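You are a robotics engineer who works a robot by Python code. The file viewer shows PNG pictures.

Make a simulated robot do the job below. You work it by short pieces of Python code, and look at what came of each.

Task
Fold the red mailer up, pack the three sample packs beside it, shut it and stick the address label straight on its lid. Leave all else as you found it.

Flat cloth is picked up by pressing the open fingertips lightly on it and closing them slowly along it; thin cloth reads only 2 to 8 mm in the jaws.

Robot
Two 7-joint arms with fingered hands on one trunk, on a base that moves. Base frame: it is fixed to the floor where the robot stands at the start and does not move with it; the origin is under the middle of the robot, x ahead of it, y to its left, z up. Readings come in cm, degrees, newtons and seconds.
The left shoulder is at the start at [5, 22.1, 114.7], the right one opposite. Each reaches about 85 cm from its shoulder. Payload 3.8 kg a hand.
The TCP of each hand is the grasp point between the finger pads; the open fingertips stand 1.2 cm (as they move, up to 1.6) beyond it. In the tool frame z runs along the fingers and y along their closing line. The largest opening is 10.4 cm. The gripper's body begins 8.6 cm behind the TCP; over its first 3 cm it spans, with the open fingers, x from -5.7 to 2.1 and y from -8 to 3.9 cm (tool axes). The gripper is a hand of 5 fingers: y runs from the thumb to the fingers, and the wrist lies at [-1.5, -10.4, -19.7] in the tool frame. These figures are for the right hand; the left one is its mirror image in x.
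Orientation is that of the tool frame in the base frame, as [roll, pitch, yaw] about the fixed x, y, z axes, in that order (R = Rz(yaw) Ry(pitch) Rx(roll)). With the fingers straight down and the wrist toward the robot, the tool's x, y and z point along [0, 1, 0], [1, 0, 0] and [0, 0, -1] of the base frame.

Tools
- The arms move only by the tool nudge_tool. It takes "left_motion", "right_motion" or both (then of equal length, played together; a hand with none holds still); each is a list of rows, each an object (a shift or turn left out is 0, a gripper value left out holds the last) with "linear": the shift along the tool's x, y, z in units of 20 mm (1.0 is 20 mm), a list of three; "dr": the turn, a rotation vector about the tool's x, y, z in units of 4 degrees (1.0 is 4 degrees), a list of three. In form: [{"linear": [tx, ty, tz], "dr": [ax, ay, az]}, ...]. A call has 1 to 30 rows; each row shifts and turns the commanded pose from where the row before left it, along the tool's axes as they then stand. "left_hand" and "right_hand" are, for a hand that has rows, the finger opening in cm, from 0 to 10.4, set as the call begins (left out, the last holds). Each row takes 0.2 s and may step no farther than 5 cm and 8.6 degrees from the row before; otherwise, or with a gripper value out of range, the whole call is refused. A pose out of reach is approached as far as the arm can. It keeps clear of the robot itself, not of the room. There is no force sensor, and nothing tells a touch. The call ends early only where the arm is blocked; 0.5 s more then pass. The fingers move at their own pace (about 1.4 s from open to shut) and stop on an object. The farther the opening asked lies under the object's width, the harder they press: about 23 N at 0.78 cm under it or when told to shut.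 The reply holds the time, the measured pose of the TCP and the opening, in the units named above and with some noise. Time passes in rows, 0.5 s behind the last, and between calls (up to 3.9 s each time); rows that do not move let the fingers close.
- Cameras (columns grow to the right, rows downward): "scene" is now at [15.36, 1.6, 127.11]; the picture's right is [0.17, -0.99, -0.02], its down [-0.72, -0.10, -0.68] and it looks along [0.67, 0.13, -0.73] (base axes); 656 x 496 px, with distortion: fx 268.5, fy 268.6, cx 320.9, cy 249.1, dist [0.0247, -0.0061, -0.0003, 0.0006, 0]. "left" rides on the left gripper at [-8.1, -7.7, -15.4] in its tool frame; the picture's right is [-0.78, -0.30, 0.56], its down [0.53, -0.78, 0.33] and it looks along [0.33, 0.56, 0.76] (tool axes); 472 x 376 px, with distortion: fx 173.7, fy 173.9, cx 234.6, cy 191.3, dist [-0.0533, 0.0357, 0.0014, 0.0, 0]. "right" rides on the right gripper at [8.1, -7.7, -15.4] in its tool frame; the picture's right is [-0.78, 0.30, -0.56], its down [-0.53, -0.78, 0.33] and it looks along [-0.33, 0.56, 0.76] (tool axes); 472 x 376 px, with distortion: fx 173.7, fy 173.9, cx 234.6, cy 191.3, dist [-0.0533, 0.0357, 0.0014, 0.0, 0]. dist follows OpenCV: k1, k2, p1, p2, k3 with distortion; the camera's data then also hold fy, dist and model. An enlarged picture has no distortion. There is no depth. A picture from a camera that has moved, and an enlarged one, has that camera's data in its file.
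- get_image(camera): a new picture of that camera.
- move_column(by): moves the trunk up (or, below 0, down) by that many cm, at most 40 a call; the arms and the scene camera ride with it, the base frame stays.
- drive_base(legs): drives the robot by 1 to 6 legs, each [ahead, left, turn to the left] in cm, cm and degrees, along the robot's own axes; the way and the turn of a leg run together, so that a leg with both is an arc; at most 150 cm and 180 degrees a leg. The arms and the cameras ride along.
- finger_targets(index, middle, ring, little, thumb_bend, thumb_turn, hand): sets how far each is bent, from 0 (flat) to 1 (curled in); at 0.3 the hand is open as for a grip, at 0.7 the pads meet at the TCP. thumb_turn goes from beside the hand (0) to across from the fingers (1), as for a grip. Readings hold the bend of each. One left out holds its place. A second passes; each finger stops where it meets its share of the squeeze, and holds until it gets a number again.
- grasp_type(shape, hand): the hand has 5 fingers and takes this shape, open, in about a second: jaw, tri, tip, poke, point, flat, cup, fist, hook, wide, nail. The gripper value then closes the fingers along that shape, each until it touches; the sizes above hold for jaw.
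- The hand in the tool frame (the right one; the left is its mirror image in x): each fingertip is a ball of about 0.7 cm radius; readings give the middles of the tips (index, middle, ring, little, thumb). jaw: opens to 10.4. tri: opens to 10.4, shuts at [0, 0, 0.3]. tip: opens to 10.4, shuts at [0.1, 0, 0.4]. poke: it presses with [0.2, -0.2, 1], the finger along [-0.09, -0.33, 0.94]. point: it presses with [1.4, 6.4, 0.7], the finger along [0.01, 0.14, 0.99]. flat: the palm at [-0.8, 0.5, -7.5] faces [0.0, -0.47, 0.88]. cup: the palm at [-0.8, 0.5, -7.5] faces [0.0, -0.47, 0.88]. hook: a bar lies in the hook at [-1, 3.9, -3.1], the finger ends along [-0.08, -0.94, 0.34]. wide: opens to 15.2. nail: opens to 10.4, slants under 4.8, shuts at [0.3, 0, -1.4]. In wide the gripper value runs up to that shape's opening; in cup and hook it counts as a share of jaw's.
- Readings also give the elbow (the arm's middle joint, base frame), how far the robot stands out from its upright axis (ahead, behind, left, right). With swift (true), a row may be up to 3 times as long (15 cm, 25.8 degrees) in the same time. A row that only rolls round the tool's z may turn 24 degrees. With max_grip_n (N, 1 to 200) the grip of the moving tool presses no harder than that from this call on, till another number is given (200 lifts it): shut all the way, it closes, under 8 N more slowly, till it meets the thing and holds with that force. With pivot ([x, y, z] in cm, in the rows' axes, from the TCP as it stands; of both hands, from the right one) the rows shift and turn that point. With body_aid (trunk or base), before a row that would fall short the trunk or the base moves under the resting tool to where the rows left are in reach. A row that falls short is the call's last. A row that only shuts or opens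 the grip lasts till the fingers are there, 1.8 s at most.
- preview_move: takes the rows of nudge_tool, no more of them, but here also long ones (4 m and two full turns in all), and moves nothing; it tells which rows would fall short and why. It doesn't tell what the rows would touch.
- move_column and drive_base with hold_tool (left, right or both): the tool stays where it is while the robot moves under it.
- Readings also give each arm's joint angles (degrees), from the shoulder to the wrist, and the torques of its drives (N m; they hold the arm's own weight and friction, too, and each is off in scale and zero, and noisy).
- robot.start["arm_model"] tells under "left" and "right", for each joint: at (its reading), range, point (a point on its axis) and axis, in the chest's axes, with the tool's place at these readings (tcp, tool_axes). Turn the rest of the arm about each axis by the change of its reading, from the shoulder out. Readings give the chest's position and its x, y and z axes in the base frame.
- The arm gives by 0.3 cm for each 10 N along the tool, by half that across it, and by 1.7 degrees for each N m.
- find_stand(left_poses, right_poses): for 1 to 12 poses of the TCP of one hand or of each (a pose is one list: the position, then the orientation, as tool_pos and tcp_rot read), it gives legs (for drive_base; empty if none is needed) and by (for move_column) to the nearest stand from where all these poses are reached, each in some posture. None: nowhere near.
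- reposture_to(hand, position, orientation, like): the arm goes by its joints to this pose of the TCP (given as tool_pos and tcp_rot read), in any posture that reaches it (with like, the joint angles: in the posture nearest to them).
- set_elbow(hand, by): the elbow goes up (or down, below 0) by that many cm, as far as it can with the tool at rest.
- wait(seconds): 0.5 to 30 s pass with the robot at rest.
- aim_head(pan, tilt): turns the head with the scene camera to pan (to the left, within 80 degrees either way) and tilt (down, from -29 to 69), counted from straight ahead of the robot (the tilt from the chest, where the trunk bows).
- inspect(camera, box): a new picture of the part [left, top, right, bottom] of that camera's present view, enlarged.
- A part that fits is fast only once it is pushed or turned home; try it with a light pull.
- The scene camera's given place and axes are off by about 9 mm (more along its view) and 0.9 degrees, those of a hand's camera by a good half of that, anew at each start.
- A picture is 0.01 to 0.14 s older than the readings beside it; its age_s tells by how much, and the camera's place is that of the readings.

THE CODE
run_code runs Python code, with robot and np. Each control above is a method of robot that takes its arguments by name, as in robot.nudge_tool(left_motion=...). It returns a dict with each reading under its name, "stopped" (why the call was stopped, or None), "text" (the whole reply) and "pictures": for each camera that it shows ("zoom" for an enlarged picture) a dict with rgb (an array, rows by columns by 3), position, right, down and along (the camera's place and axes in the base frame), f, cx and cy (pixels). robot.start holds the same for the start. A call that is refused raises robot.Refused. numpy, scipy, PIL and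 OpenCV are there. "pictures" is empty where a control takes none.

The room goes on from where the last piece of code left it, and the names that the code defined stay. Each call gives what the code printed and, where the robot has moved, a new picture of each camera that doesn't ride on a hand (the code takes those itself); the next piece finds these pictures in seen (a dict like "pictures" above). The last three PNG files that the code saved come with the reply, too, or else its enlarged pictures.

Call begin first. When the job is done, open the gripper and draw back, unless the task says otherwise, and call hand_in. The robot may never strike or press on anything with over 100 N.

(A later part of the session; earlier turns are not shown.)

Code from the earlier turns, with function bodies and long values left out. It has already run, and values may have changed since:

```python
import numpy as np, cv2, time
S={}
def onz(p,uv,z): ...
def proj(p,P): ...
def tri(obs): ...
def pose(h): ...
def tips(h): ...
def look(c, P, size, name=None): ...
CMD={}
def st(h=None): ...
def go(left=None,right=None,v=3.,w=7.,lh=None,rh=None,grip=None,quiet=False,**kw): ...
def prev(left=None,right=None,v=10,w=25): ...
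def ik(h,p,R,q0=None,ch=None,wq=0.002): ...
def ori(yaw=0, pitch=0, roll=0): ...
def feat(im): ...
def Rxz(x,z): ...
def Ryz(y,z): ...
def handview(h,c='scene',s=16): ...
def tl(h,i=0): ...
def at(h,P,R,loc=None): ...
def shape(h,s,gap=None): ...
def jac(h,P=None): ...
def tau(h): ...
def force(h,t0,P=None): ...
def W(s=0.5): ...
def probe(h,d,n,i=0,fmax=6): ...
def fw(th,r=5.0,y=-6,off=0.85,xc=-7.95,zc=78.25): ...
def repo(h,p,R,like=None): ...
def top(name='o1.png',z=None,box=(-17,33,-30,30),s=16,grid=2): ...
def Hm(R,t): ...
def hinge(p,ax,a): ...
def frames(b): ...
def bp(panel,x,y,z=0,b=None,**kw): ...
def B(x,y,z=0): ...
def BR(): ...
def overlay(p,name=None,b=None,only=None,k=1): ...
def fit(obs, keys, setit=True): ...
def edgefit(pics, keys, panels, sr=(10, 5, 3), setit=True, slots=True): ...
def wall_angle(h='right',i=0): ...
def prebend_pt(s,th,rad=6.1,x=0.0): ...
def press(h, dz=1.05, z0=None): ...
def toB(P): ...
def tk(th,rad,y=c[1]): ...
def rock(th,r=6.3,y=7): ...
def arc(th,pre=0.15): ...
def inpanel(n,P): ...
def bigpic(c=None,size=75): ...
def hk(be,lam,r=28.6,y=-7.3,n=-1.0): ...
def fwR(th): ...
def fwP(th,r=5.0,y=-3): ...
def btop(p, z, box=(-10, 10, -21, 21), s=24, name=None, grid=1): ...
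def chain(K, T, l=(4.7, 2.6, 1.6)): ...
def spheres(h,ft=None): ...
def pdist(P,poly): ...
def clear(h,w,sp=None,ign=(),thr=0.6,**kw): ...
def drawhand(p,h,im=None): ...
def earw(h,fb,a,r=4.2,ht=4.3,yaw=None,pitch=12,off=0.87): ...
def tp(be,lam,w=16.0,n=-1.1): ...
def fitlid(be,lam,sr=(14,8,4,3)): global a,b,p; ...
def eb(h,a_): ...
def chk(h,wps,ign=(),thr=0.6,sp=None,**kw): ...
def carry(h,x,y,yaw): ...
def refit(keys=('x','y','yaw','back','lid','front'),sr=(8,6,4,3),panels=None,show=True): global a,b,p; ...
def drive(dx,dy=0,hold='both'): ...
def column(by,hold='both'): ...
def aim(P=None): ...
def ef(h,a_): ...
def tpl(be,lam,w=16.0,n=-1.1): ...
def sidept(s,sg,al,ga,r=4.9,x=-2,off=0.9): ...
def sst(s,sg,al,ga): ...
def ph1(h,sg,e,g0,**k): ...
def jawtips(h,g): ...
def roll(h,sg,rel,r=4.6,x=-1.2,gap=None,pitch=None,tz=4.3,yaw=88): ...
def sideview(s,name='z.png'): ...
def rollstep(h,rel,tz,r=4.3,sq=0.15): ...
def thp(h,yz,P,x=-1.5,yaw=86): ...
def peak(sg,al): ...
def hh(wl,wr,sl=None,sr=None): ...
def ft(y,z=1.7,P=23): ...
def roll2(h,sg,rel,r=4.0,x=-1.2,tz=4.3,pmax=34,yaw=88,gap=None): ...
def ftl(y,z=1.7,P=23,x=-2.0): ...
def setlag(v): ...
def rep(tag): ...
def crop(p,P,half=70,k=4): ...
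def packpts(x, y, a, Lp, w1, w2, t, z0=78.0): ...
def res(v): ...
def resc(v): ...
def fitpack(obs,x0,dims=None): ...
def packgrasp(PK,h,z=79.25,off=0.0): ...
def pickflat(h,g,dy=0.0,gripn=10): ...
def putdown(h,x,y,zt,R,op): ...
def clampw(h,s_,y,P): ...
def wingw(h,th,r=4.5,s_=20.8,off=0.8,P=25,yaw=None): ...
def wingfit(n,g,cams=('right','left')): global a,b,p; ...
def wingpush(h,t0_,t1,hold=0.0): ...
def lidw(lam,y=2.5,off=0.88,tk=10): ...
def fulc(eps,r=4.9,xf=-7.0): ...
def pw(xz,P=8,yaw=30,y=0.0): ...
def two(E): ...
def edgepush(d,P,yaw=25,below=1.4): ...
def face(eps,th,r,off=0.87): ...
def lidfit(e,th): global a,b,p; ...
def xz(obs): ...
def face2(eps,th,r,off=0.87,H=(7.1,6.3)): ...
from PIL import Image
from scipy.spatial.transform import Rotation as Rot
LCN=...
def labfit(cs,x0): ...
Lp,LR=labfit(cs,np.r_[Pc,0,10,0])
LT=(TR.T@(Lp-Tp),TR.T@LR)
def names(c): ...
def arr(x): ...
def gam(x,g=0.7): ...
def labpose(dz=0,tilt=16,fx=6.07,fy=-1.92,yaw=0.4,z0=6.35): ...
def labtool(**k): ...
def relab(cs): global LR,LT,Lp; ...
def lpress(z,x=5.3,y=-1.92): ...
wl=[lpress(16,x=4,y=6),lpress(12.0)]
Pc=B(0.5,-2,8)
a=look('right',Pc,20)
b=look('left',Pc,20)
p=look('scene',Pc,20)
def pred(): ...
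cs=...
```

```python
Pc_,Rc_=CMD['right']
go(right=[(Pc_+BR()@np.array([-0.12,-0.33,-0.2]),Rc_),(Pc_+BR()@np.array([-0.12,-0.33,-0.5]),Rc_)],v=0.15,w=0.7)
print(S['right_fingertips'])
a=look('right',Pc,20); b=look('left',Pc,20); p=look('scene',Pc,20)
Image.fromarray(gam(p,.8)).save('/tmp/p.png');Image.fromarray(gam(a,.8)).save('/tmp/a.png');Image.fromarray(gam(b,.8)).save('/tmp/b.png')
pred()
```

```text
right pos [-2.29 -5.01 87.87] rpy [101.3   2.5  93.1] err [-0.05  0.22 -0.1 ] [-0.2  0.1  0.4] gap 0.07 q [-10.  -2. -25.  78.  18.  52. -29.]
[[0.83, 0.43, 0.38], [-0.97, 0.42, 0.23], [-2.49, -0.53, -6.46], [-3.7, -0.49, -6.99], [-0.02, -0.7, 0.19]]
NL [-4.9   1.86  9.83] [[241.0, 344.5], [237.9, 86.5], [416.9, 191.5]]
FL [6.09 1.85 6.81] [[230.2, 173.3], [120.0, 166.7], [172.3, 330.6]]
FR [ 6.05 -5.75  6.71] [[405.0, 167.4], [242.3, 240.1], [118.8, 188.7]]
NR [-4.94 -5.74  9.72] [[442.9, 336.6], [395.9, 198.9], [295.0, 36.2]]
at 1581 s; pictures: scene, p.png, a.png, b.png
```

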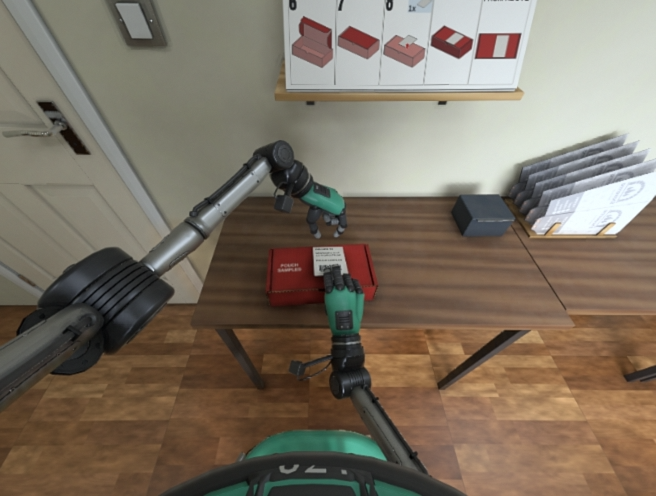

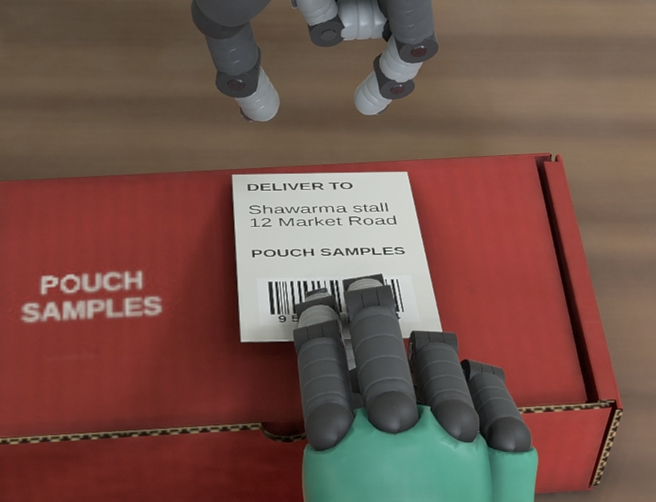

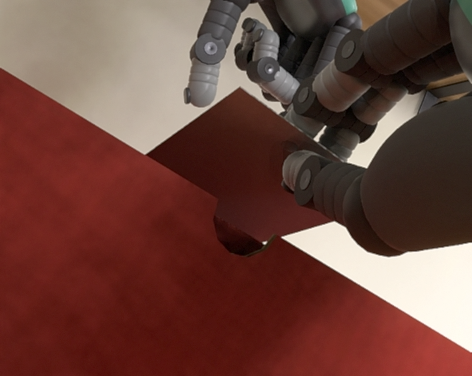

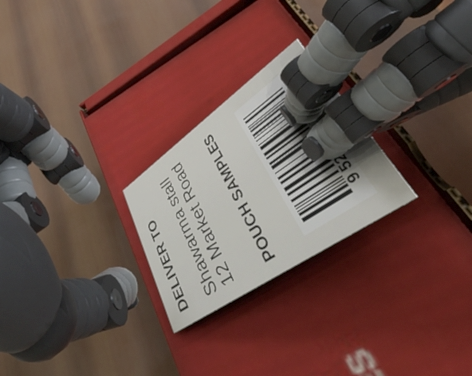

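```python
cs={'NL':[(p,(240.5,342)),(a,(241,87)),(b,(417.5,196))],
    'FL':[(p,(232.5,174.5)),(b,(174.5,333.5))],
    'FR':[(p,(407.5,172)),(b,(122.5,190))],'NR':[(b,(298.5,39))]}
relab(cs)
```

```text
fit [ 2.4  -4.77 86.39  2.23 15.91  2.49] res [-0.4  1.4 -4.1 -1.3 -1.3 -3.2 -1.9  0.  -1.6 -3.1 -2.4  0.9  0.  -0.8 -1.  -0.9]
in box [ 2.23 15.91 -0.31] {'NL': [-4.86, 1.89, 9.84], 'FL': [6.1, 1.83, 6.72], 'FR': [5.98, -5.76, 6.43], 'NR': [-4.99, -5.7, 9.56]}
NL [-4.82  1.93  9.83]
FL [6.23 1.83 6.48]
FR [ 6.11 -5.86  6.26]
at 1581 s; pictures: none, as the robot has not moved
```

```python
Pc_,Rc_=CMD['right']; piv=B(6.05,-1.96,6.5)
dR=BR()@Rot.from_euler('xyz',[-1.2,0,0.6],degrees=True).as_matrix()@BR().T
w_=(piv+dR@(Pc_-piv),dR@Rc_)
go(right=[w_,(w_[0]+[0,0,-0.3],w_[1])],v=0.1,w=0.4)
go(left=[lpress(8.2,x=5.25,y=-2.2)],v=0.6)
print(S['right_fingertips']); print([toB(x) for x in tips('left')[[0,4]]])
a=look('right',Pc,20); b=look('left',Pc,20); p=look('scene',Pc,20)
Image.fromarray(gam(p,.8)).save('/tmp/p.png');Image.fromarray(gam(a,.8)).save('/tmp/a.png');Image.fromarray(gam(b,.8)).save('/tmp/b.png')
pred()
```

```text
right pos [-2.37 -4.95 87.58] rpy [101.3   3.5  93.6] err [-0.14  0.32 -0.1 ] [0.  0.1 0.3] gap 0.07 q [-10.  -1. -26.  78.  18.  52. -29.]
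left pos [ 7.07 -4.72 86.84] rpy [180.   -0.3   3. ] err [-0.02  0.19  0.06] [ 0.  -0.3 -0.2] gap 2.96 q [ 54.   4. -45.  50.  68. -70. -63.]
[[0.83, 0.43, 0.38], [-0.97, 0.42, 0.23], [-2.49, -0.53, -6.46], [-3.7, -0.49, -6.99], [-0.02, -0.7, 0.19]]
[array([ 5.25, -4.21,  8.24]), array([5.23, 0.2 , 8.29])]
NL [-4.96  1.95  9.45] [[238.7, 351.5], [230.9, 90.7], [421.5, 190.2]]
FL [5.99 1.95 6.31] [[228.1, 182.6], [112.9, 174.9], [181.5, 331.2]]
FR [ 5.95 -5.65  6.16] [[402.1, 177.6], [235.8, 252.6], [136.2, 194.1]]
NR [-5.01 -5.65  9.3 ] [[439.7, 344.6], [390.7, 209.2], [299.0, 39.2]]
at 1585 s; pictures: scene, p.png, a.png, b.png
```

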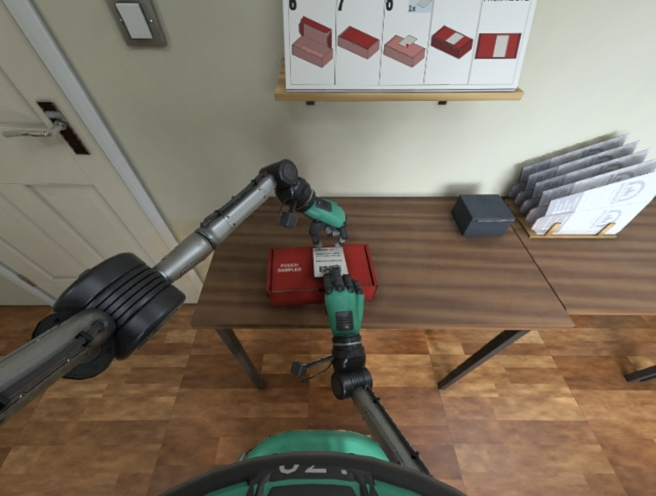

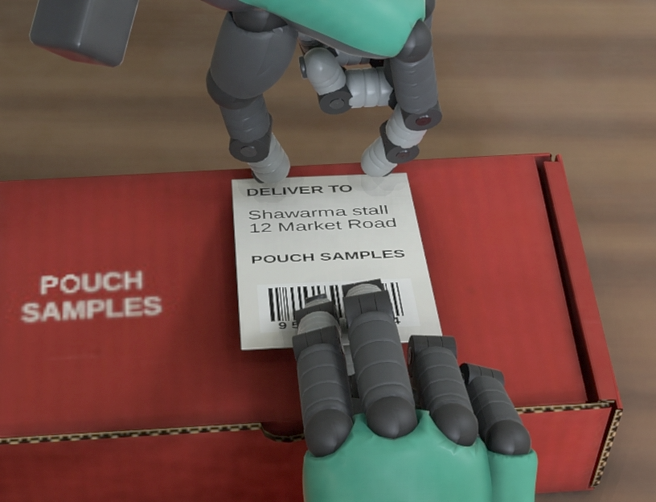

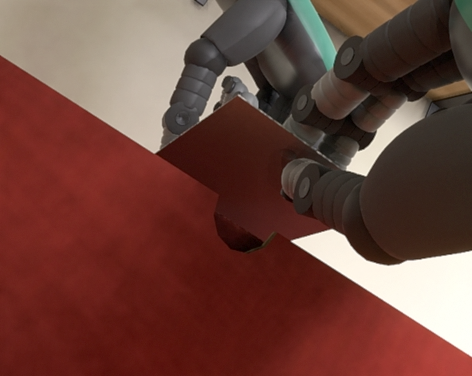

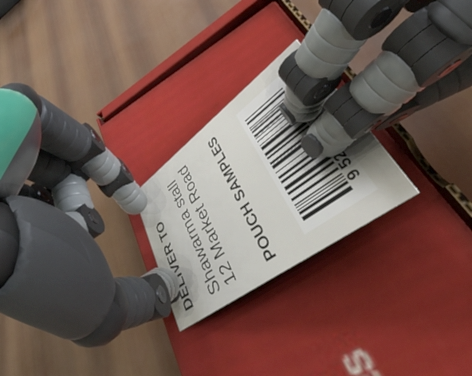

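```python
t0=tau('left')
go(left=[lpress(7.7,x=5.4,y=-2.2)],v=0.2,quiet=True)
t0=tau('left')
for z_ in (7.35,7.1,6.9):
    go(left=[lpress(z_,x=5.4,y=-2.2)],v=0.12,quiet=True)
    f_=force('left',t0); print(z_,f_,[toB(x) for x in tips('left')[[0,4]]])
    if abs(f_[2])>5: break
print(S['right_fingertips'])
a=look('right',Pc,20); b=look('left',Pc,20); p=look('scene',Pc,20)
Image.fromarray(gam(p,.8)).save('/tmp/p.png');Image.fromarray(gam(a,.8)).save('/tmp/a.png');Image.fromarray(gam(b,.8)).save('/tmp/b.png')
```

```text
7.35 [ 0.55 -1.01 -4.02] [array([ 5.56, -4.19,  7.43]), array([5.53, 0.22, 7.48])]
7.1 [-0.47 -1.1  -8.28] [array([ 5.66, -4.2 ,  7.37]), array([5.74, 0.33, 7.36])]
[[0.92, 0.55, 0.28], [-0.71, 0.36, 0.27], [-2.49, -0.53, -6.46], [-3.7, -0.49, -6.99], [-0.02, -0.7, 0.19]]
at 1587 s; pictures: scene, p.png, a.png, b.png
```

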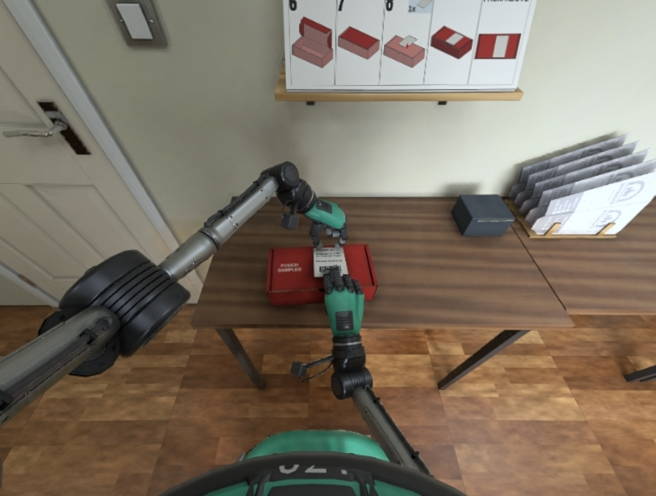

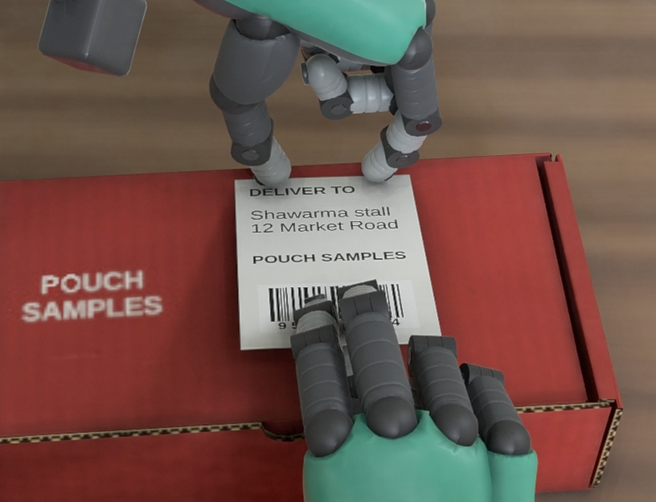

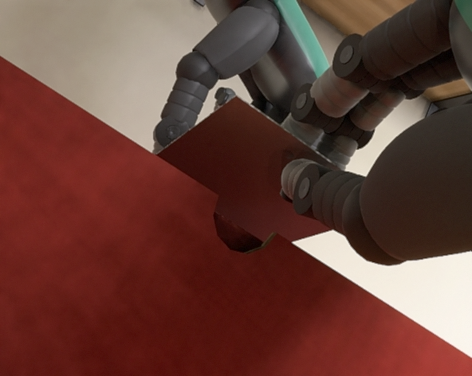

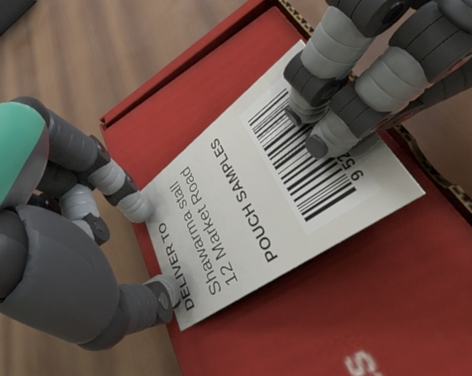

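```python
Pc_,Rc_=CMD['right']
go(right=[(Pc_+BR()@np.array([0,-0.2,0]),Rc_)],v=0.1,quiet=True)
Pc_,Rc_=CMD['right']
go(right=[(Pc_+[0,0,0.25],Rc_)],v=0.05,rh=1.0)
W(0.5)
print(S['right_fingertips'],force('left',t0),clear('right',pose('right'),thr=1.0))
a=look('right',Pc,20); b=look('left',Pc,20); p=look('scene',Pc,20)
Image.fromarray(gam(p,.8)).save('/tmp/p.png');Image.fromarray(gam(a,.8)).save('/tmp/a.png');Image.fromarray(gam(b,.8)).save('/tmp/b.png')
```

```text
right pos [-2.31 -5.23 87.95] rpy [101.4   3.5  93.6] err [-0.08  0.24  0.02] [0.  0.2 0.3] gap 0.9 q [-10.  -1. -25.  79.  18.  52. -29.]
[[0.8, 1.0, 0.28], [-0.73, 0.69, 0.3], [-2.49, -0.53, -6.46], [-3.7, -0.49, -6.99], [0.06, -1.19, 0.26]] [-0.81  0.18 -6.38] thumb2/front 0.3 thumb3/front 0.3 thumb2/lid 0.9 thumb2/tuck 0.9 thumb3/lid 1.0 thumb3/tuck 1.0
at 1591 s; pictures: scene, p.png, a.png, b.png
```

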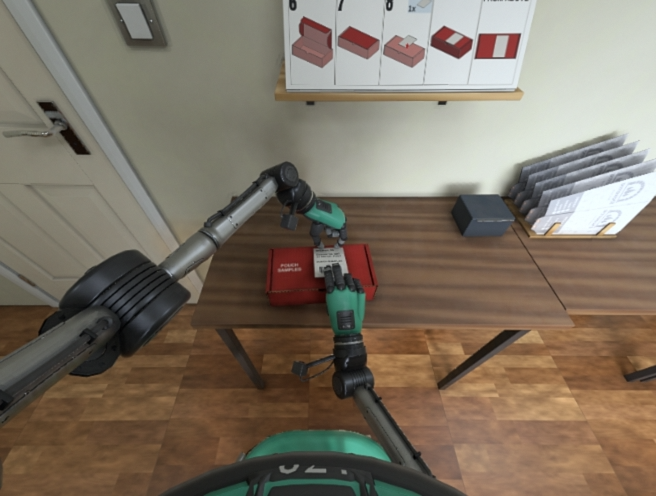

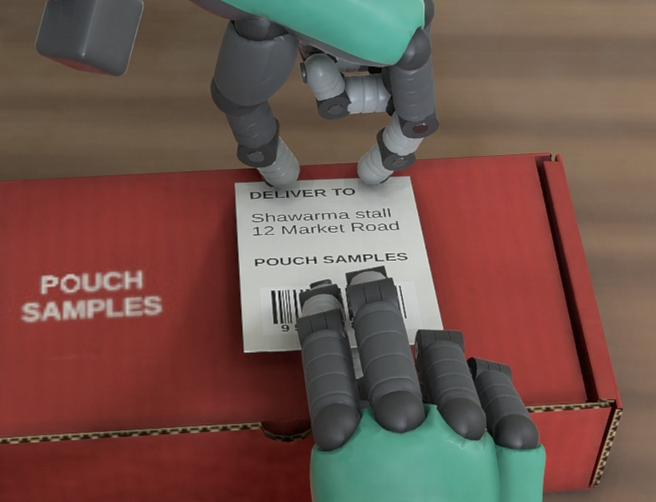

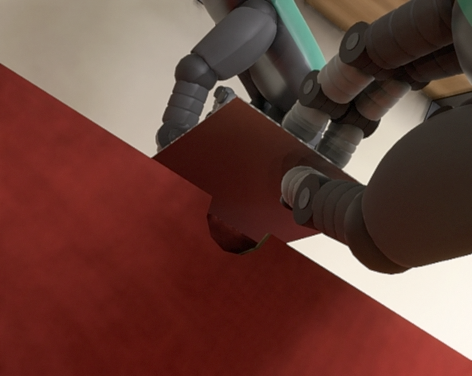

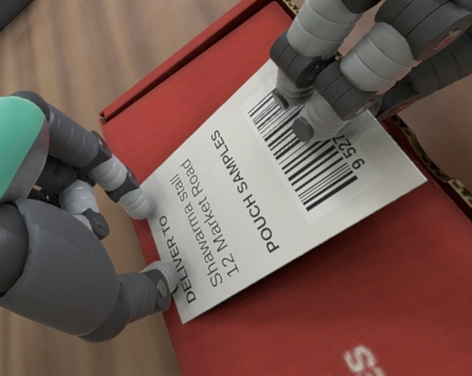

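```python
cs={'NL':[(p,(244,352.5)),(a,(239,97)),(b,(427,179))],
    'FL':[(p,(235,183)),(b,(183,324))],
    'FR':[(p,(411,177))],'NR':[]}
relab(cs); print([toB(x) for x in tips('left')[[0,4]]],S['left_fingertips']); st()
```

```text
fit [ 2.16 -4.98 86.18  0.11 15.68  2.49] res [ 1.7  2.2 -1.1 -2.2 -1.1  0.2  0.4  1.  -1.3 -0.5 -1.1 -0. ]
in box [ 0.11 15.68 -0.32] {'NL': [-5.16, 1.7, 9.47], 'FL': [5.82, 1.64, 6.39], 'FR': [5.77, -5.96, 6.38], 'NR': [-5.2, -5.9, 9.46]}
NL [-5.16  1.75  9.63]
FL [5.7  1.68 6.56]
[array([ 5.45, -4.18,  7.2 ]), array([ 5.62, -0.12,  7.36])] [[-0.12, 2.06, 0.44], [0.81, -0.37, -4.94], [2.52, -0.74, -5.57], [3.69, -0.78, -6.25], [0.07, -2.0, 0.26]]
left pos [ 7.4  -4.71 85.88] rpy [179.8  -0.2   3. ] err [0.17 0.19 0.2 ] [-0.2 -0.2 -0.2] gap 2.78 q [ 54.   3. -44.  46.  68. -70. -65.]
right pos [-2.32 -5.23 87.94] rpy [101.4   3.5  93.6] err [-0.09  0.25  0.01] [0.  0.2 0.3] gap 0.9 q [-10.  -1. -25.  79.  18.  52. -29.]
at 1591 s; pictures: none, as the robot has not moved
```

```python
Pc_,Rc_=CMD['right']
go(right=[(Pc_+[0,0,-0.25],Rc_)],v=0.05,rh=0.0,grip=6,quiet=True); W(1.0)
go(left=[lpress(8.2,x=5.4,y=-2.2)],v=0.25,lh=3.4)
Pc_,Rc_=CMD['right']
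go(right=[(Pc_+BR()@np.array([0.42,0.1,0.0]),Rc_)],v=0.08)
print(S['right_fingertips'])
a=look('right',Pc,20); b=look('left',Pc,20); p=look('scene',Pc,20)
Image.fromarray(gam(p,.8)).save('/tmp/p.png');Image.fromarray(gam(a,.8)).save('/tmp/a.png');Image.fromarray(gam(b,.8)).save('/tmp/b.png')
```

```text
left pos [ 7.36 -4.72 86.74] rpy [179.9   0.1   2.9] err [ 0.12  0.18 -0.04] [-0.1  0.1 -0.3] gap 3.63 q [ 54.   4. -44.  48.  68. -70. -64.]
right pos [-1.9  -5.24 87.73] rpy [101.4   3.5  93.7] err [-0.09  0.11  0.05] [0.  0.2 0.4] gap 0.17 q [ -9.  -1. -25.  77.  18.  52. -29.]
[[0.8, 0.38, 0.32], [-0.91, 0.15, 0.26], [-2.49, -0.42, -6.52], [-3.7, -0.47, -7.0], [-0.06, -0.86, 0.23]]
at 1596 s; pictures: scene, p.png, a.png, b.png
```

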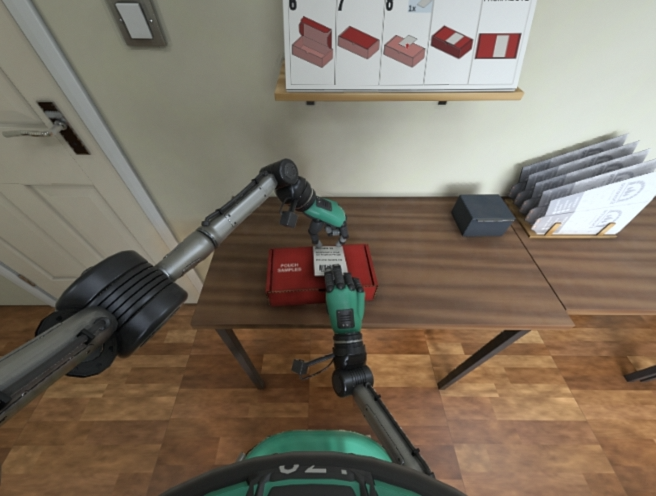

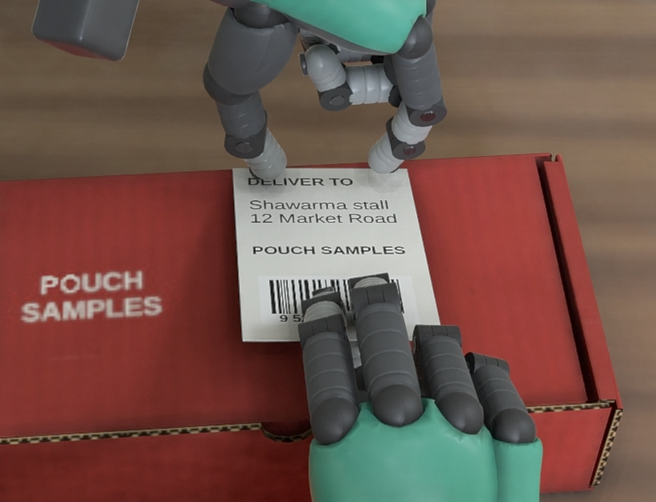

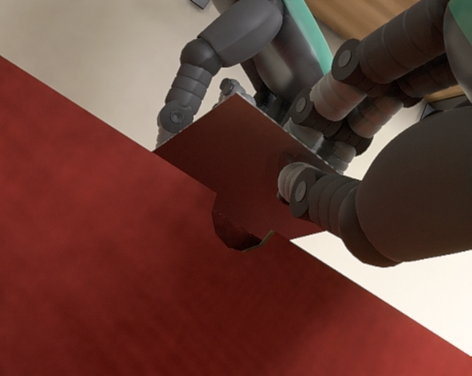

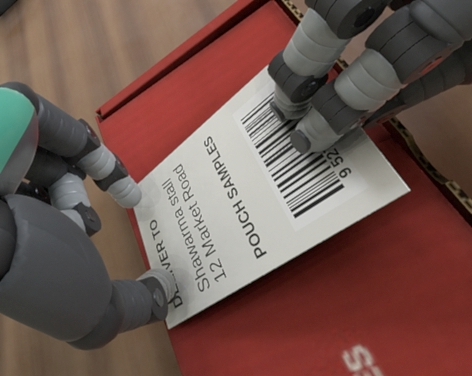

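```python
cs={'NL':[(p,(243,341.5)),(a,(236.5,93)),(b,(411,190.5))],
    'FL':[(p,(232.5,169)),(b,(168.5,329))],
    'FR':[(p,(407.5,168.5))],'NR':[]}
relab(cs); print(toB(onz(p,(407.5,168.5),78.25+6.35)))
```

```text
fit [ 2.67 -4.9  86.25  2.95 14.57  2.67] res [ 1.2  0.1 -2.5 -1.  -0.1 -1.5  0.7 -0.2  0.3 -0.  -0.5 -0.1]
in box [ 2.95 14.57 -0.13] {'NL': [-4.64, 1.73, 9.62], 'FL': [6.39, 1.7, 6.75], 'FR': [6.27, -5.89, 6.37], 'NR': [-4.76, -5.86, 9.24]}
NL [-4.62  1.77  9.6 ]
FL [6.39 1.72 6.76]
[ 6.29 -5.92  6.35]
at 1596 s; pictures: none, as the robot has not moved
```

```python
Pc_,Rc_=CMD['right']; piv=Pc_.copy()
ax=BR()@np.array([np.cos(np.radians(15)),0,-np.sin(np.radians(15))])
dR=Rot.from_rotvec(np.radians(-2.0)*ax).as_matrix()
go(right=[(Pc_+BR()@np.array([0,-0.05,-0.2]),dR@Rc_)],v=0.05,w=0.4)
go(left=[lpress(7.95,x=5.1,y=-2.25)],v=0.1,quiet=True)
t0=tau('left')
for z_ in (7.7,7.5,7.35,7.2):
    go(left=[lpress(z_,x=5.1,y=-2.25)],v=0.1,quiet=True)
    f_=force('left',t0); print(z_,f_,[toB(x) for x in tips('left')[[0,4]]])
    if abs(f_[2])>3.5: break
print(S['right_fingertips'])
a=look('right',Pc,20); b=look('left',Pc,20); p=look('scene',Pc,20)
Image.fromarray(gam(p,.8)).save('/tmp/p.png');Image.fromarray(gam(a,.8)).save('/tmp/a.png');Image.fromarray(gam(b,.8)).save('/tmp/b.png')
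```

```text
right pos [-1.9  -5.25 87.42] rpy [101.2   5.5  93.9] err [-0.09  0.15 -0.06] [-0.  -0.   0.1] gap 0.17 q [ -8.  -0. -25.  77.  17.  52. -29.]
7.7 [-0.19 -0.21 -0.95] [array([ 5.09, -4.46,  7.67]), array([5.12, 0.39, 7.9 ])]
7.5 [ 0.25 -0.38 -3.62] [array([ 5.19, -4.12,  7.55]), array([5.12, 0.05, 7.66])]
[[0.8, 0.38, 0.32], [-0.91, 0.15, 0.26], [-2.49, -0.42, -6.52], [-3.7, -0.47, -7.0], [-0.03, -0.89, 0.29]]
at 1600 s; pictures: scene, p.png, a.png, b.png
```

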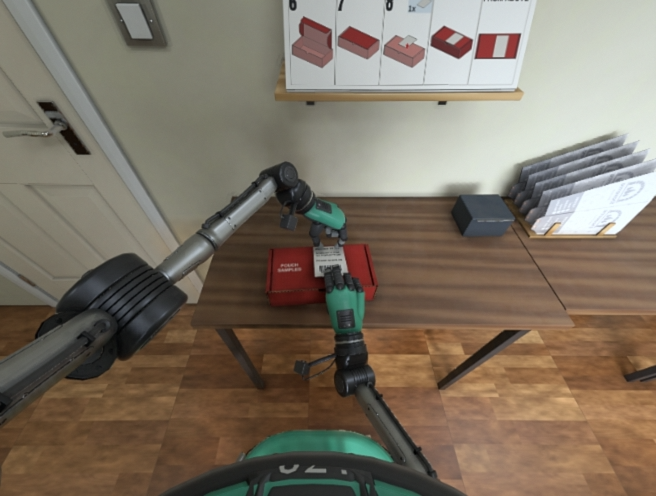

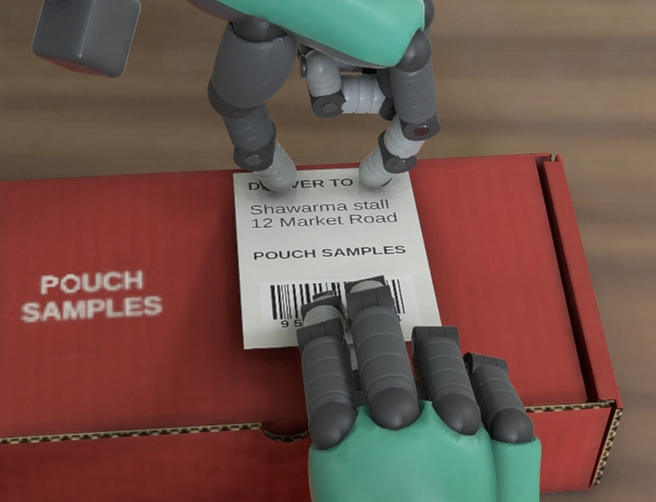

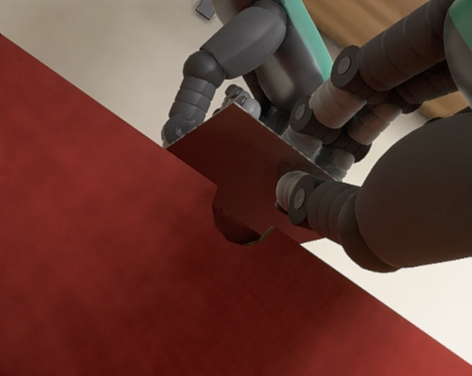

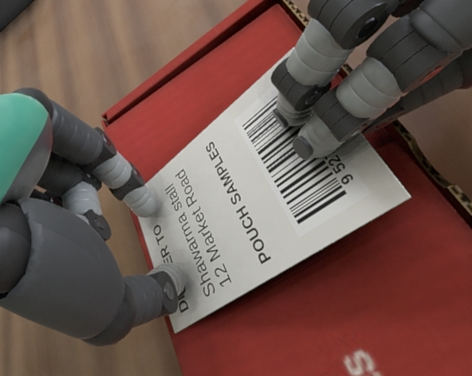

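```python
cs={'NL':[(p,(244,349)),(a,(237.5,105)),(b,(411.5,197))],
    'FL':[(p,(233.2,173.5)),(b,(175,334))],
    'FR':[(p,(409,170))],'NR':[]}
relab(cs)
def edgepts(q_,P0,P1,n=15,hw=5,chan=1):
    # subpixel strongest gradient across the segment P0-P1 (pixels)
    from scipy.ndimage import map_coordinates,gaussian_filter
    im=gaussian_filter(q_['rgb'][...,chan].astype(float),0.8); P0=np.array(P0,float);P1=np.array(P1,float)
    d=(P1-P0)/np.linalg.norm(P1-P0); nn=np.array([-d[1],d[0]]); s=np.arange(-hw,hw+.01,.1); out=[]
    for u in np.linspace(0.05,0.95,n):
        c=P0+u*(P1-P0); xy=c+s[:,None]*nn; g=np.abs(np.gradient(map_coordinates(im,[xy[:,1],xy[:,0]],order=3))); out.append(xy[g.argmax()])
    return np.array(out)
def online(q_,P0,P1,z,**k):
    E=np.array([toB(onz(q_,uv,78.25+z))[:2] for uv in edgepts(q_,P0,P1,**k)]); return E
E=np.vstack([online(p,(5,181),(225,169),6.35,chan=0),online(p,(420,160),(530,154),6.35,chan=0)])
c_=np.polyfit(E[:,1],E[:,0],1); print('lid back: x0',c_[1],'yaw',-np.degrees(c_[0]),np.std(E[:,0]-np.polyval(c_,E[:,1])))
E=np.vstack([online(p,(235,173.5),(258,173),6.35,n=5),online(p,(295,172.3),(355,171),6.35),online(p,(392,170.3),(408,170),6.35,n=3)])
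c_=np.polyfit(E[:,1],E[:,0],1); print('label far: x0',c_[1],'yaw',-np.degrees(c_[0]),np.std(E[:,0]-np.polyval(c_,E[:,1])))
```

```text
fit [ 2.67 -4.91 85.85  1.4  13.52  2.9 ] res [ 1.2  2.4 -6.1 -3.5 -2.5 -4.5 -0.2  1.1 -1.5 -3.  -2.8 -0.2]
in box [ 1.4  13.52  0.09] {'NL': [-4.7, 1.71, 9.03], 'FL': [6.38, 1.72, 6.36], 'FR': [6.35, -5.87, 6.18], 'NR': [-4.73, -5.89, 8.85]}
NL [-4.66  1.81  9.07]
FL [6.49 1.77 6.22]
lid back: x0 6.677106502788507 yaw 0.4167910054932513 0.019978311324250222
label far: x0 6.520142704860223 yaw -2.6951675288295998 0.09263672769416383
at 1600 s; pictures: none, as the robot has not moved
```

```python
Pc_,Rc_=CMD['right']
go(right=[(Pc_+BR()@np.array([0,-0.12,0.1]),Rc_)],v=0.1,quiet=True)
go(left=[lpress(7.4,x=5.1,y=-2.25)],v=0.1,quiet=True)
Pc_,Rc_=CMD['right']
go(right=[(Pc_+[0,0,0.35],Rc_)],v=0.07,rh=1.0)
W(0.5)
print(S['right_fingertips'],force('left',t0),clear('right',pose('right'),thr=1.0),[toB(x) for x in tips('left')[[0,4]]])
a=look('right',Pc,20); b=look('left',Pc,20); p=look('scene',Pc,20)
Image.fromarray(gam(p,.8)).save('/tmp/p.png');Image.fromarray(gam(a,.8)).save('/tmp/a.png');Image.fromarray(gam(b,.8)).save('/tmp/b.png')
```

```text
right pos [-1.81 -5.24 87.89] rpy [101.3   5.5  94.1] err [-0.01  0.28 -0.04] [-0.   0.1  0.3] gap 0.83 q [ -9.  -0. -25.  78.  17.  51. -30.]
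[[0.79, 0.81, 0.29], [-0.89, 0.62, 0.27], [-2.49, -0.42, -6.52], [-3.7, -0.47, -7.0], [0.08, -1.43, 0.26]] [-1.69  1.18 -5.17] thumb2/front 0.0 thumb3/front 0.1 thumb2/lid 0.5 thumb2/tuck 0.5 thumb3/lid 0.6 thumb3/tuck 0.6 [array([ 5.05, -4.64,  7.73]), array([5.23, 0.27, 7.79])]
at 1605 s; pictures: scene, p.png, a.png, b.png
```

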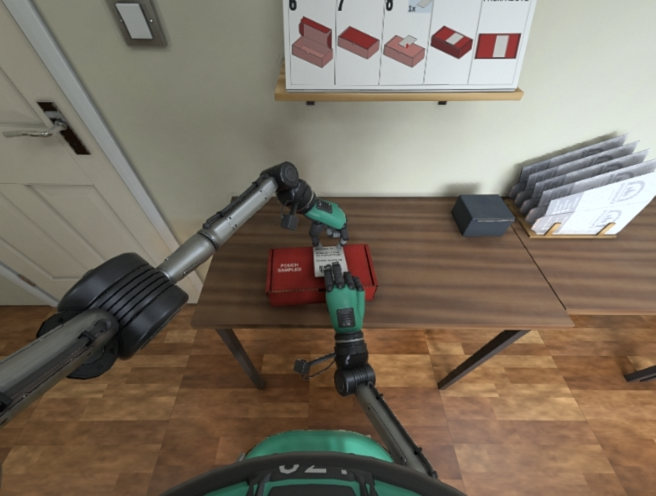

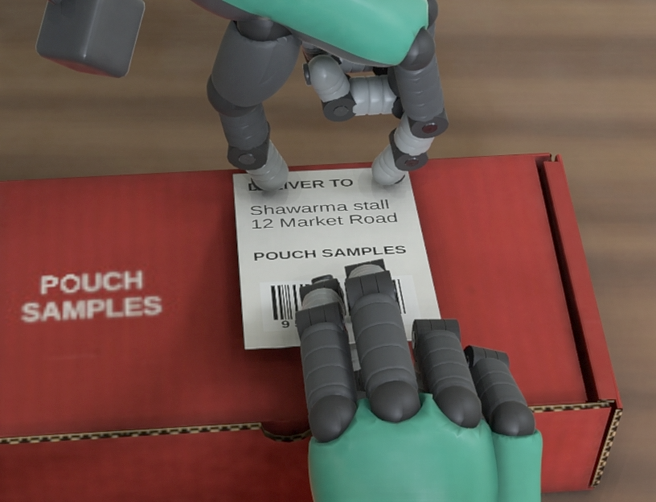

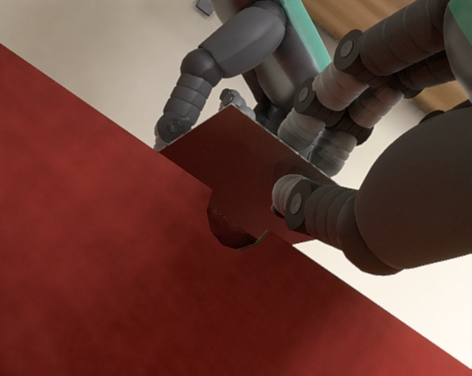

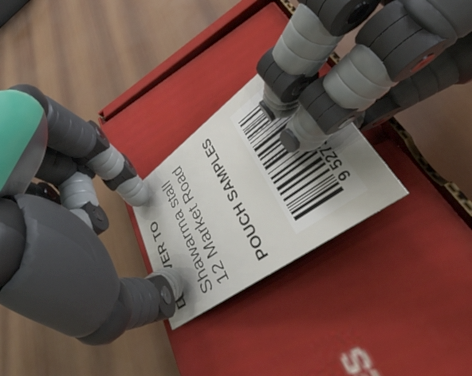

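```python
Pc_,Rc_=CMD['right']
go(right=[(Pc_+BR()@np.array([-0.5,0,0.1]),Rc_),(Pc_+BR()@np.array([-3.0,0,0.1]),Rc_)],v=0.12)
print(force('left',t0),[toB(x) for x in tips('left')[[0,4]]])
a=look('right',Pc,20); b=look('left',Pc,20); p=look('scene',Pc,20)
Image.fromarray(gam(p,.8)).save('/tmp/p.png');Image.fromarray(gam(a,.8)).save('/tmp/a.png');Image.fromarray(gam(b,.8)).save('/tmp/b.png')
```

```text
right pos [-4.8  -5.35 87.99] rpy [101.3   5.5  94.2] err [-0.01  0.32 -0.04] [-0.   0.1  0.4] gap 0.89 q [-14.   1. -26.  83.  17.  52. -30.]
[-0.24 -0.21 -0.38] [array([ 5.24, -4.66,  7.29]), array([5.19, 0.36, 7.4 ])]
at 1610 s; pictures: scene, p.png, a.png, b.png
```

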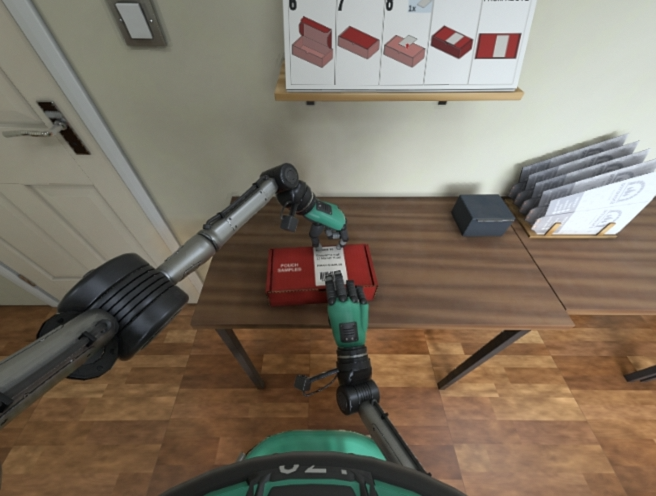

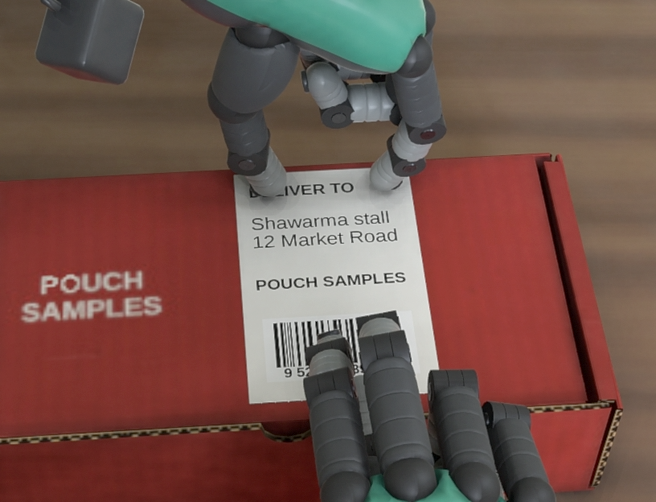

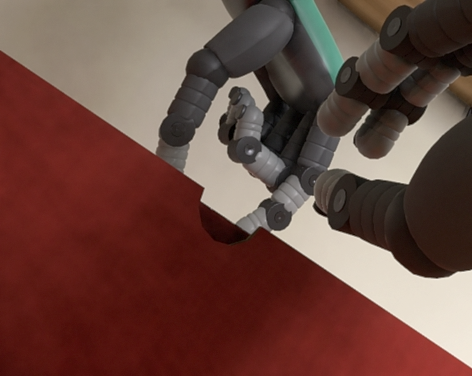

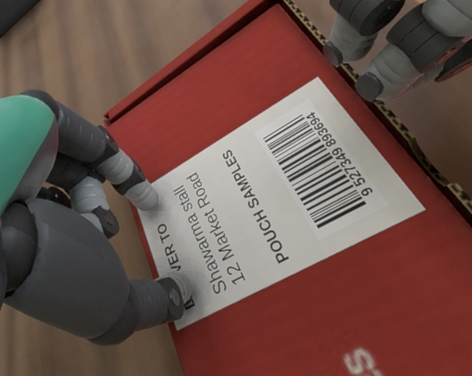

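```python
go(left=[lpress(8.5,x=5.1,y=-2.25),lpress(13,x=5.1,y=-2.25)],v=0.6,quiet=True)
Pc_,Rc_=CMD['right']
go(right=[(Pc_+np.array([-3,-3,2.0]),Rc_),(Pc_+np.array([-3,-22,6.0]),Rc_)],v=1.5)
Pc=B(0.4,-2,6.2)
b=look('left',Pc,22); p=look('scene',Pc,24)
Image.fromarray(gam(p,.8)).save('/tmp/p.png');Image.fromarray(gam(b,.8)).save('/tmp/b.png')
```

```text
right pos [ -7.75 -27.5   93.97] rpy [101.3   5.5  94.2] err [ 0.05  0.16 -0.06] [-0.   0.1  0.4] gap 0.89 q [-30.  33. -10. 105.  35.  50. -19.]
at 1617 s; pictures: scene, p.png, b.png
```

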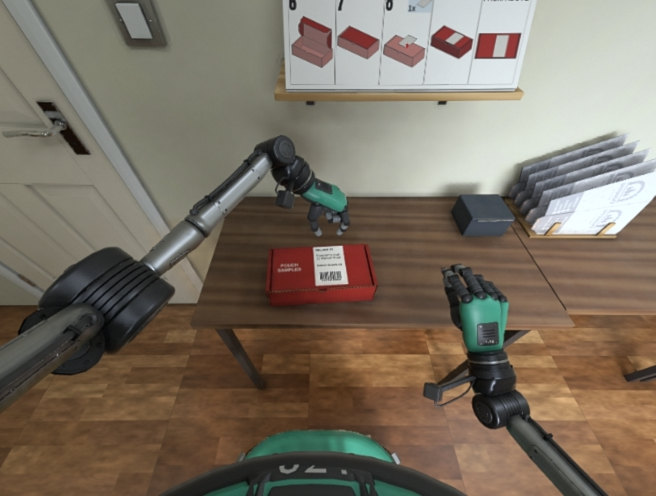

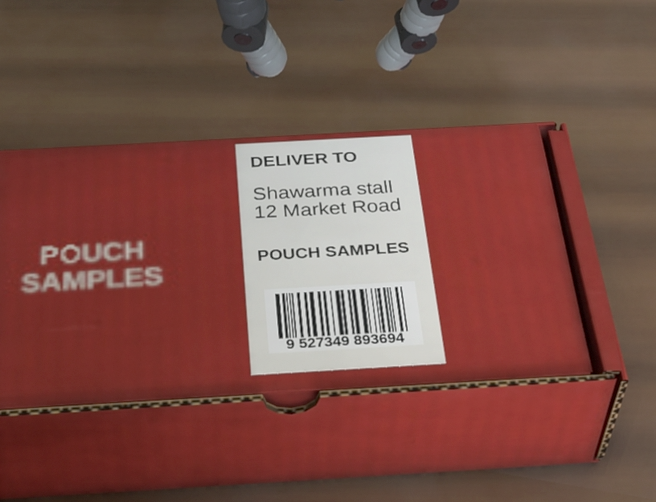

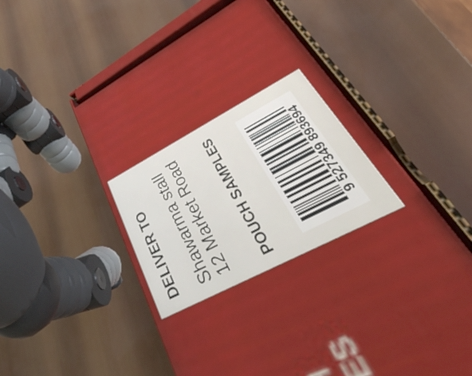

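```python
cs={'NL':[(p,(251,375)),(b,(404.5,206))],'FL':[(p,(235,144.5)),(b,(162,319))],'FR':[(p,(411,135.5)),(b,(107.5,181))],'NR':[(p,(445.5,363.5)),(b,(299,68.5))]}
for k_,v_ in cs.items(): print(k_,toB(tri(v_)[0]))
Lp,LR=labfit(cs,np.r_[B(0.5,-2,6.1),0,-2,3]); print(toB(Lp),Rot.from_matrix(BR().T@LR).as_euler('xyz',degrees=True))
E=np.vstack([online(p,(5,150),(225,139),6.35,chan=0),online(p,(420,129.5),(535,123.5),6.35,chan=0)])
c_=np.polyfit(E[:,1],E[:,0],1); print('lid back: x0',c_[1],'yaw',-np.degrees(c_[0]),np.std(E[:,0]-np.polyval(c_,E[:,1])))
E=online(p,(235,144.5),(411,135.5),6.35,hw=3)
c_=np.polyfit(E[:,1],E[:,0],1); print('label far: x0',c_[1],'yaw',-np.degrees(c_[0]),np.std(E[:,0]-np.polyval(c_,E[:,1])))
```

```text
NL [-5.08  1.65  5.92]
FL [6.25 1.77 6.43]
FR [ 6.38 -5.9   6.3 ]
NR [-5.03 -5.96  5.91]
fit [ 2.48 -4.94 84.4  -0.11 -2.11  3.23] res [-1.4  0.7 -0.9 -1.4 -0.8  1.  -1.7 -1.5 -1.7  0.7 -1.2 -0.5 -1.5  0.6 -1.1 -0.9]
[ 0.63 -2.1   6.15] [-0.11 -2.11  0.42]
lid back: x0 6.687240485127849 yaw 0.44073622720847005 0.009902107285962818
label far: x0 6.4155952401532055 yaw 0.4703352001079392 0.0033549835344528697
at 1617 s; pictures: none, as the robot has not moved
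```

```python
def lidz(x): return 6.15+0.037*(x-0.6)
def dab(x,y,F=12,hold=1.5,maxd=1.3):
    z0=lidz(x)+0.85
    go(left=[lpress(z0+1.2,x=x,y=y)],v=0.8,quiet=True)
    go(left=[lpress(z0+0.4,x=x,y=y)],v=0.25,quiet=True); t0=tau('left')
    for d in np.arange(0.1,maxd+.01,0.2):
        go(left=[lpress(z0-d,x=x,y=y)],v=0.15,quiet=True); f_=force('left',t0)
        if abs(f_[2])>F: break
    W(hold); print('dab',x,y,round(d,2),f_,force('left',t0),[toB(q_).round(2).tolist() for q_ in tips('left')[[0,4]]])
    go(left=[lpress(z0+1.2,x=x,y=y)],v=0.3,quiet=True)
print(prev(left=[lpress(8,x=0.6),lpress(6,x=-4.2)]), hh(lpress(6,x=-4.2),CMD['right']))
print(clear('left',lpress(6.9,x=-4.0,y=-2.3),thr=1.0))
dab(0.6,-2.3)
b=look('left',Pc,22); p=look('scene',Pc,24)
Image.fromarray(gam(p,.8)).save('/tmp/p.png');Image.fromarray(gam(b,.8)).save('/tmp/b.png')
```

```text
every row is in reach
left fingertips at the last pose, as now bent (base frame): [[49.6, 16.2, 84.1], [49.2, 19.1, 89.2], [50.5, 20.0, 90.0], [51.5, 20.6, 90.7], [47.6, 20.7, 84.2]]
None ('index1', 'index3', np.float64(17.3))
index3/lid 0.1 thumb3/lid 0.2
dab 0.6 -2.3 0.7 [  0.88   0.5  -12.27] [  1.09   1.86 -12.49] [[0.75, -4.83, 6.94], [0.68, 0.12, 7.05]]
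at 1627 s; pictures: scene, p.png, b.png
```

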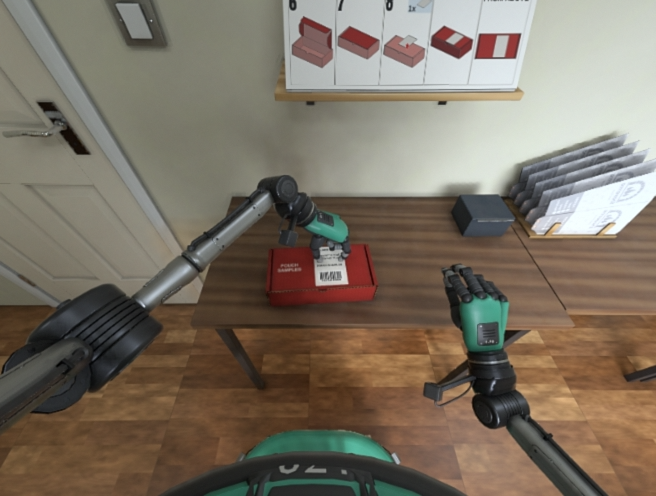

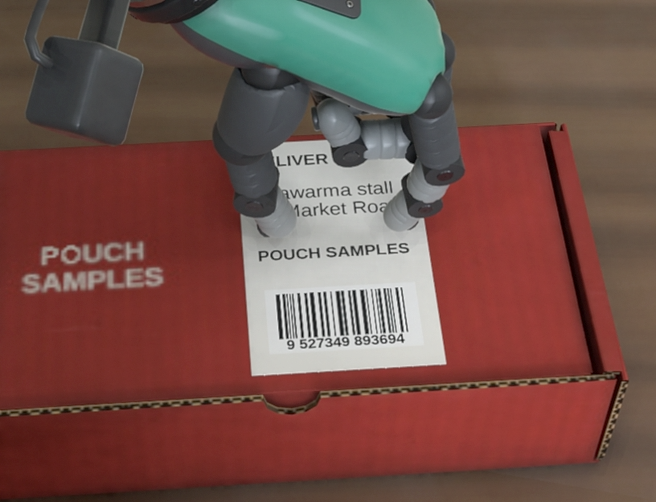

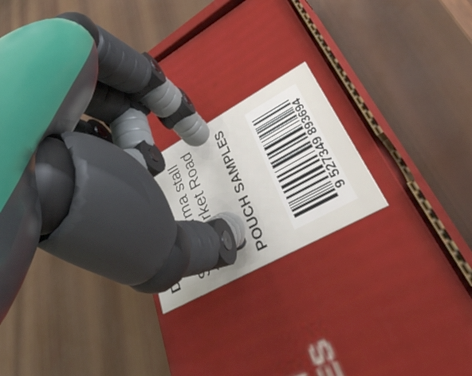

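```python
for x_ in (3.0,5.2,-1.8,-4.0): dab(x_,-2.25,F=10,hold=1.0)
go(left=[CMD['left']],lh=0.5,quiet=True); W(1.0)
for x_ in (-3.6,0.6,4.8): dab(x_,-2.25,F=10,hold=1.5)
b=look('left',Pc,22); p=look('scene',Pc,24)
Image.fromarray(gam(p,.8)).save('/tmp/p.png');Image.fromarray(gam(b,.8)).save('/tmp/b.png')
```

```text
dab 3.0 -2.25 0.5 [  1.58  -0.92 -10.15] [  1.68  -1.27 -10.28] [[2.98, -4.66, 7.08], [2.95, 0.2, 7.1]]
dab 5.2 -2.25 0.7 [  1.85  -0.1  -11.73] [  0.47  -0.41 -11.73] [[5.37, -4.47, 7.06], [5.24, 0.25, 7.23]]
dab -1.8 -2.25 0.7 [  2.04   1.12 -11.88] [  1.9    0.84 -11.63] [[-1.88, -4.54, 6.79], [-1.83, 0.3, 6.84]]
dab -4.0 -2.25 0.7 [  0.47  -2.12 -12.22] [  0.86  -1.6  -11.67] [[-4.19, -4.43, 6.8], [-4.08, 0.37, 6.82]]
dab -3.6 -2.25 0.5 [  0.72  -2.05 -10.23] [ 0.11 -0.86 -9.61] [[-3.68, -2.92, 6.82], [-3.56, -0.87, 6.96]]
dab 0.6 -2.25 0.7 [  0.56  -0.67 -12.86] [  1.16  -1.16 -13.01] [[0.49, -3.01, 6.98], [0.61, -1.05, 7.02]]
dab 4.8 -2.25 0.7 [  0.04  -1.02 -11.56] [  0.03  -0.94 -11.08] [[4.57, -3.03, 7.06], [4.69, -0.96, 7.12]]
at 1689 s; pictures: scene, p.png, b.png
```

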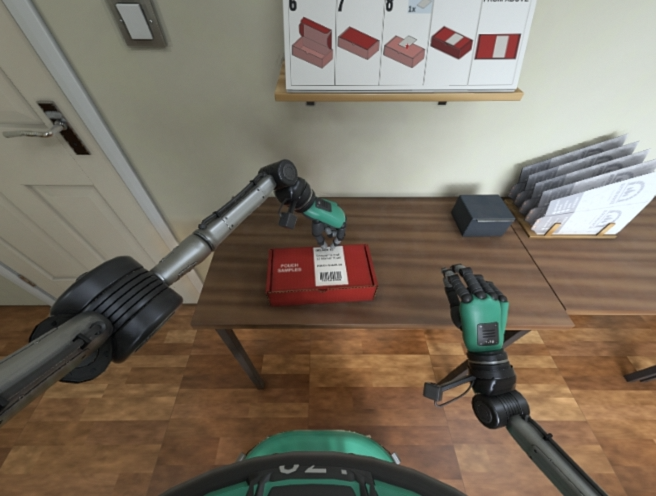

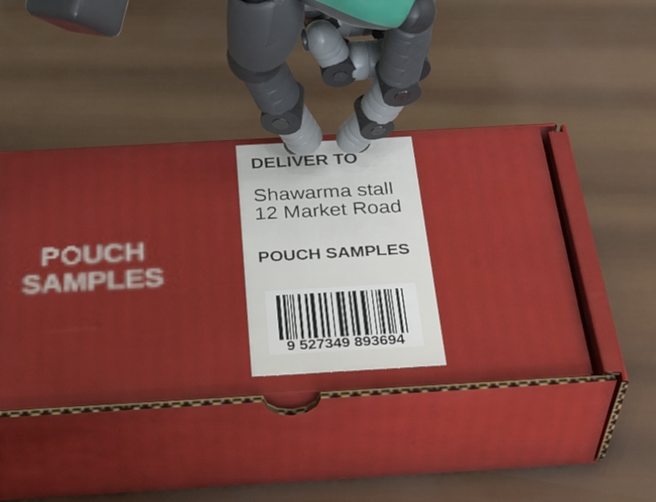

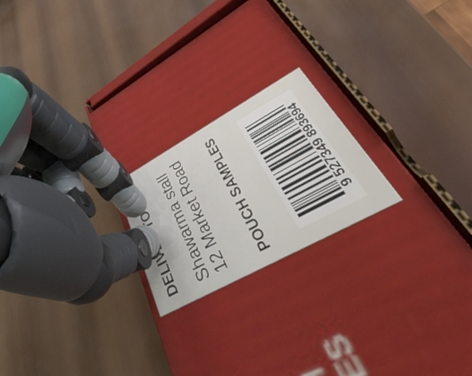

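```python
x_,y_=0.6,-2.7; z0=lidz(x_)+0.85
go(left=[lpress(z0+1.2,x=x_,y=y_),lpress(z0+0.4,x=x_,y=y_)],v=0.5,quiet=True); t0=tau('left')
go(left=[lpress(z0-0.25,x=x_,y=y_)],v=0.15,quiet=True); print(force('left',t0),[toB(q_).round(2).tolist() for q_ in tips('left')[[0,4]]])
go(left=[lpress(z0-0.25,x=x_,y=y_+1.2)],v=0.12,quiet=True); print(force('left',t0),[toB(q_).round(2).tolist() for q_ in tips('left')[[0,4]]])
go(left=[lpress(z0+1.5,x=x_,y=y_+1.1),lpress(13,x=5.1,y=-2.25)],v=0.5,quiet=True)
b=look('left',Pc,22); p=look('scene',Pc,24)
Image.fromarray(gam(p,.8)).save('/tmp/p.png');Image.fromarray(gam(b,.8)).save('/tmp/b.png')
```

```text
[ 0.02 -0.28 -4.19] [[0.44, -3.6, 7.03], [0.56, -1.44, 7.15]]
[-0.87  2.05 -3.27] [[0.41, -2.25, 7.04], [0.53, -0.52, 7.15]]
at 1699 s; pictures: scene, p.png, b.png
```

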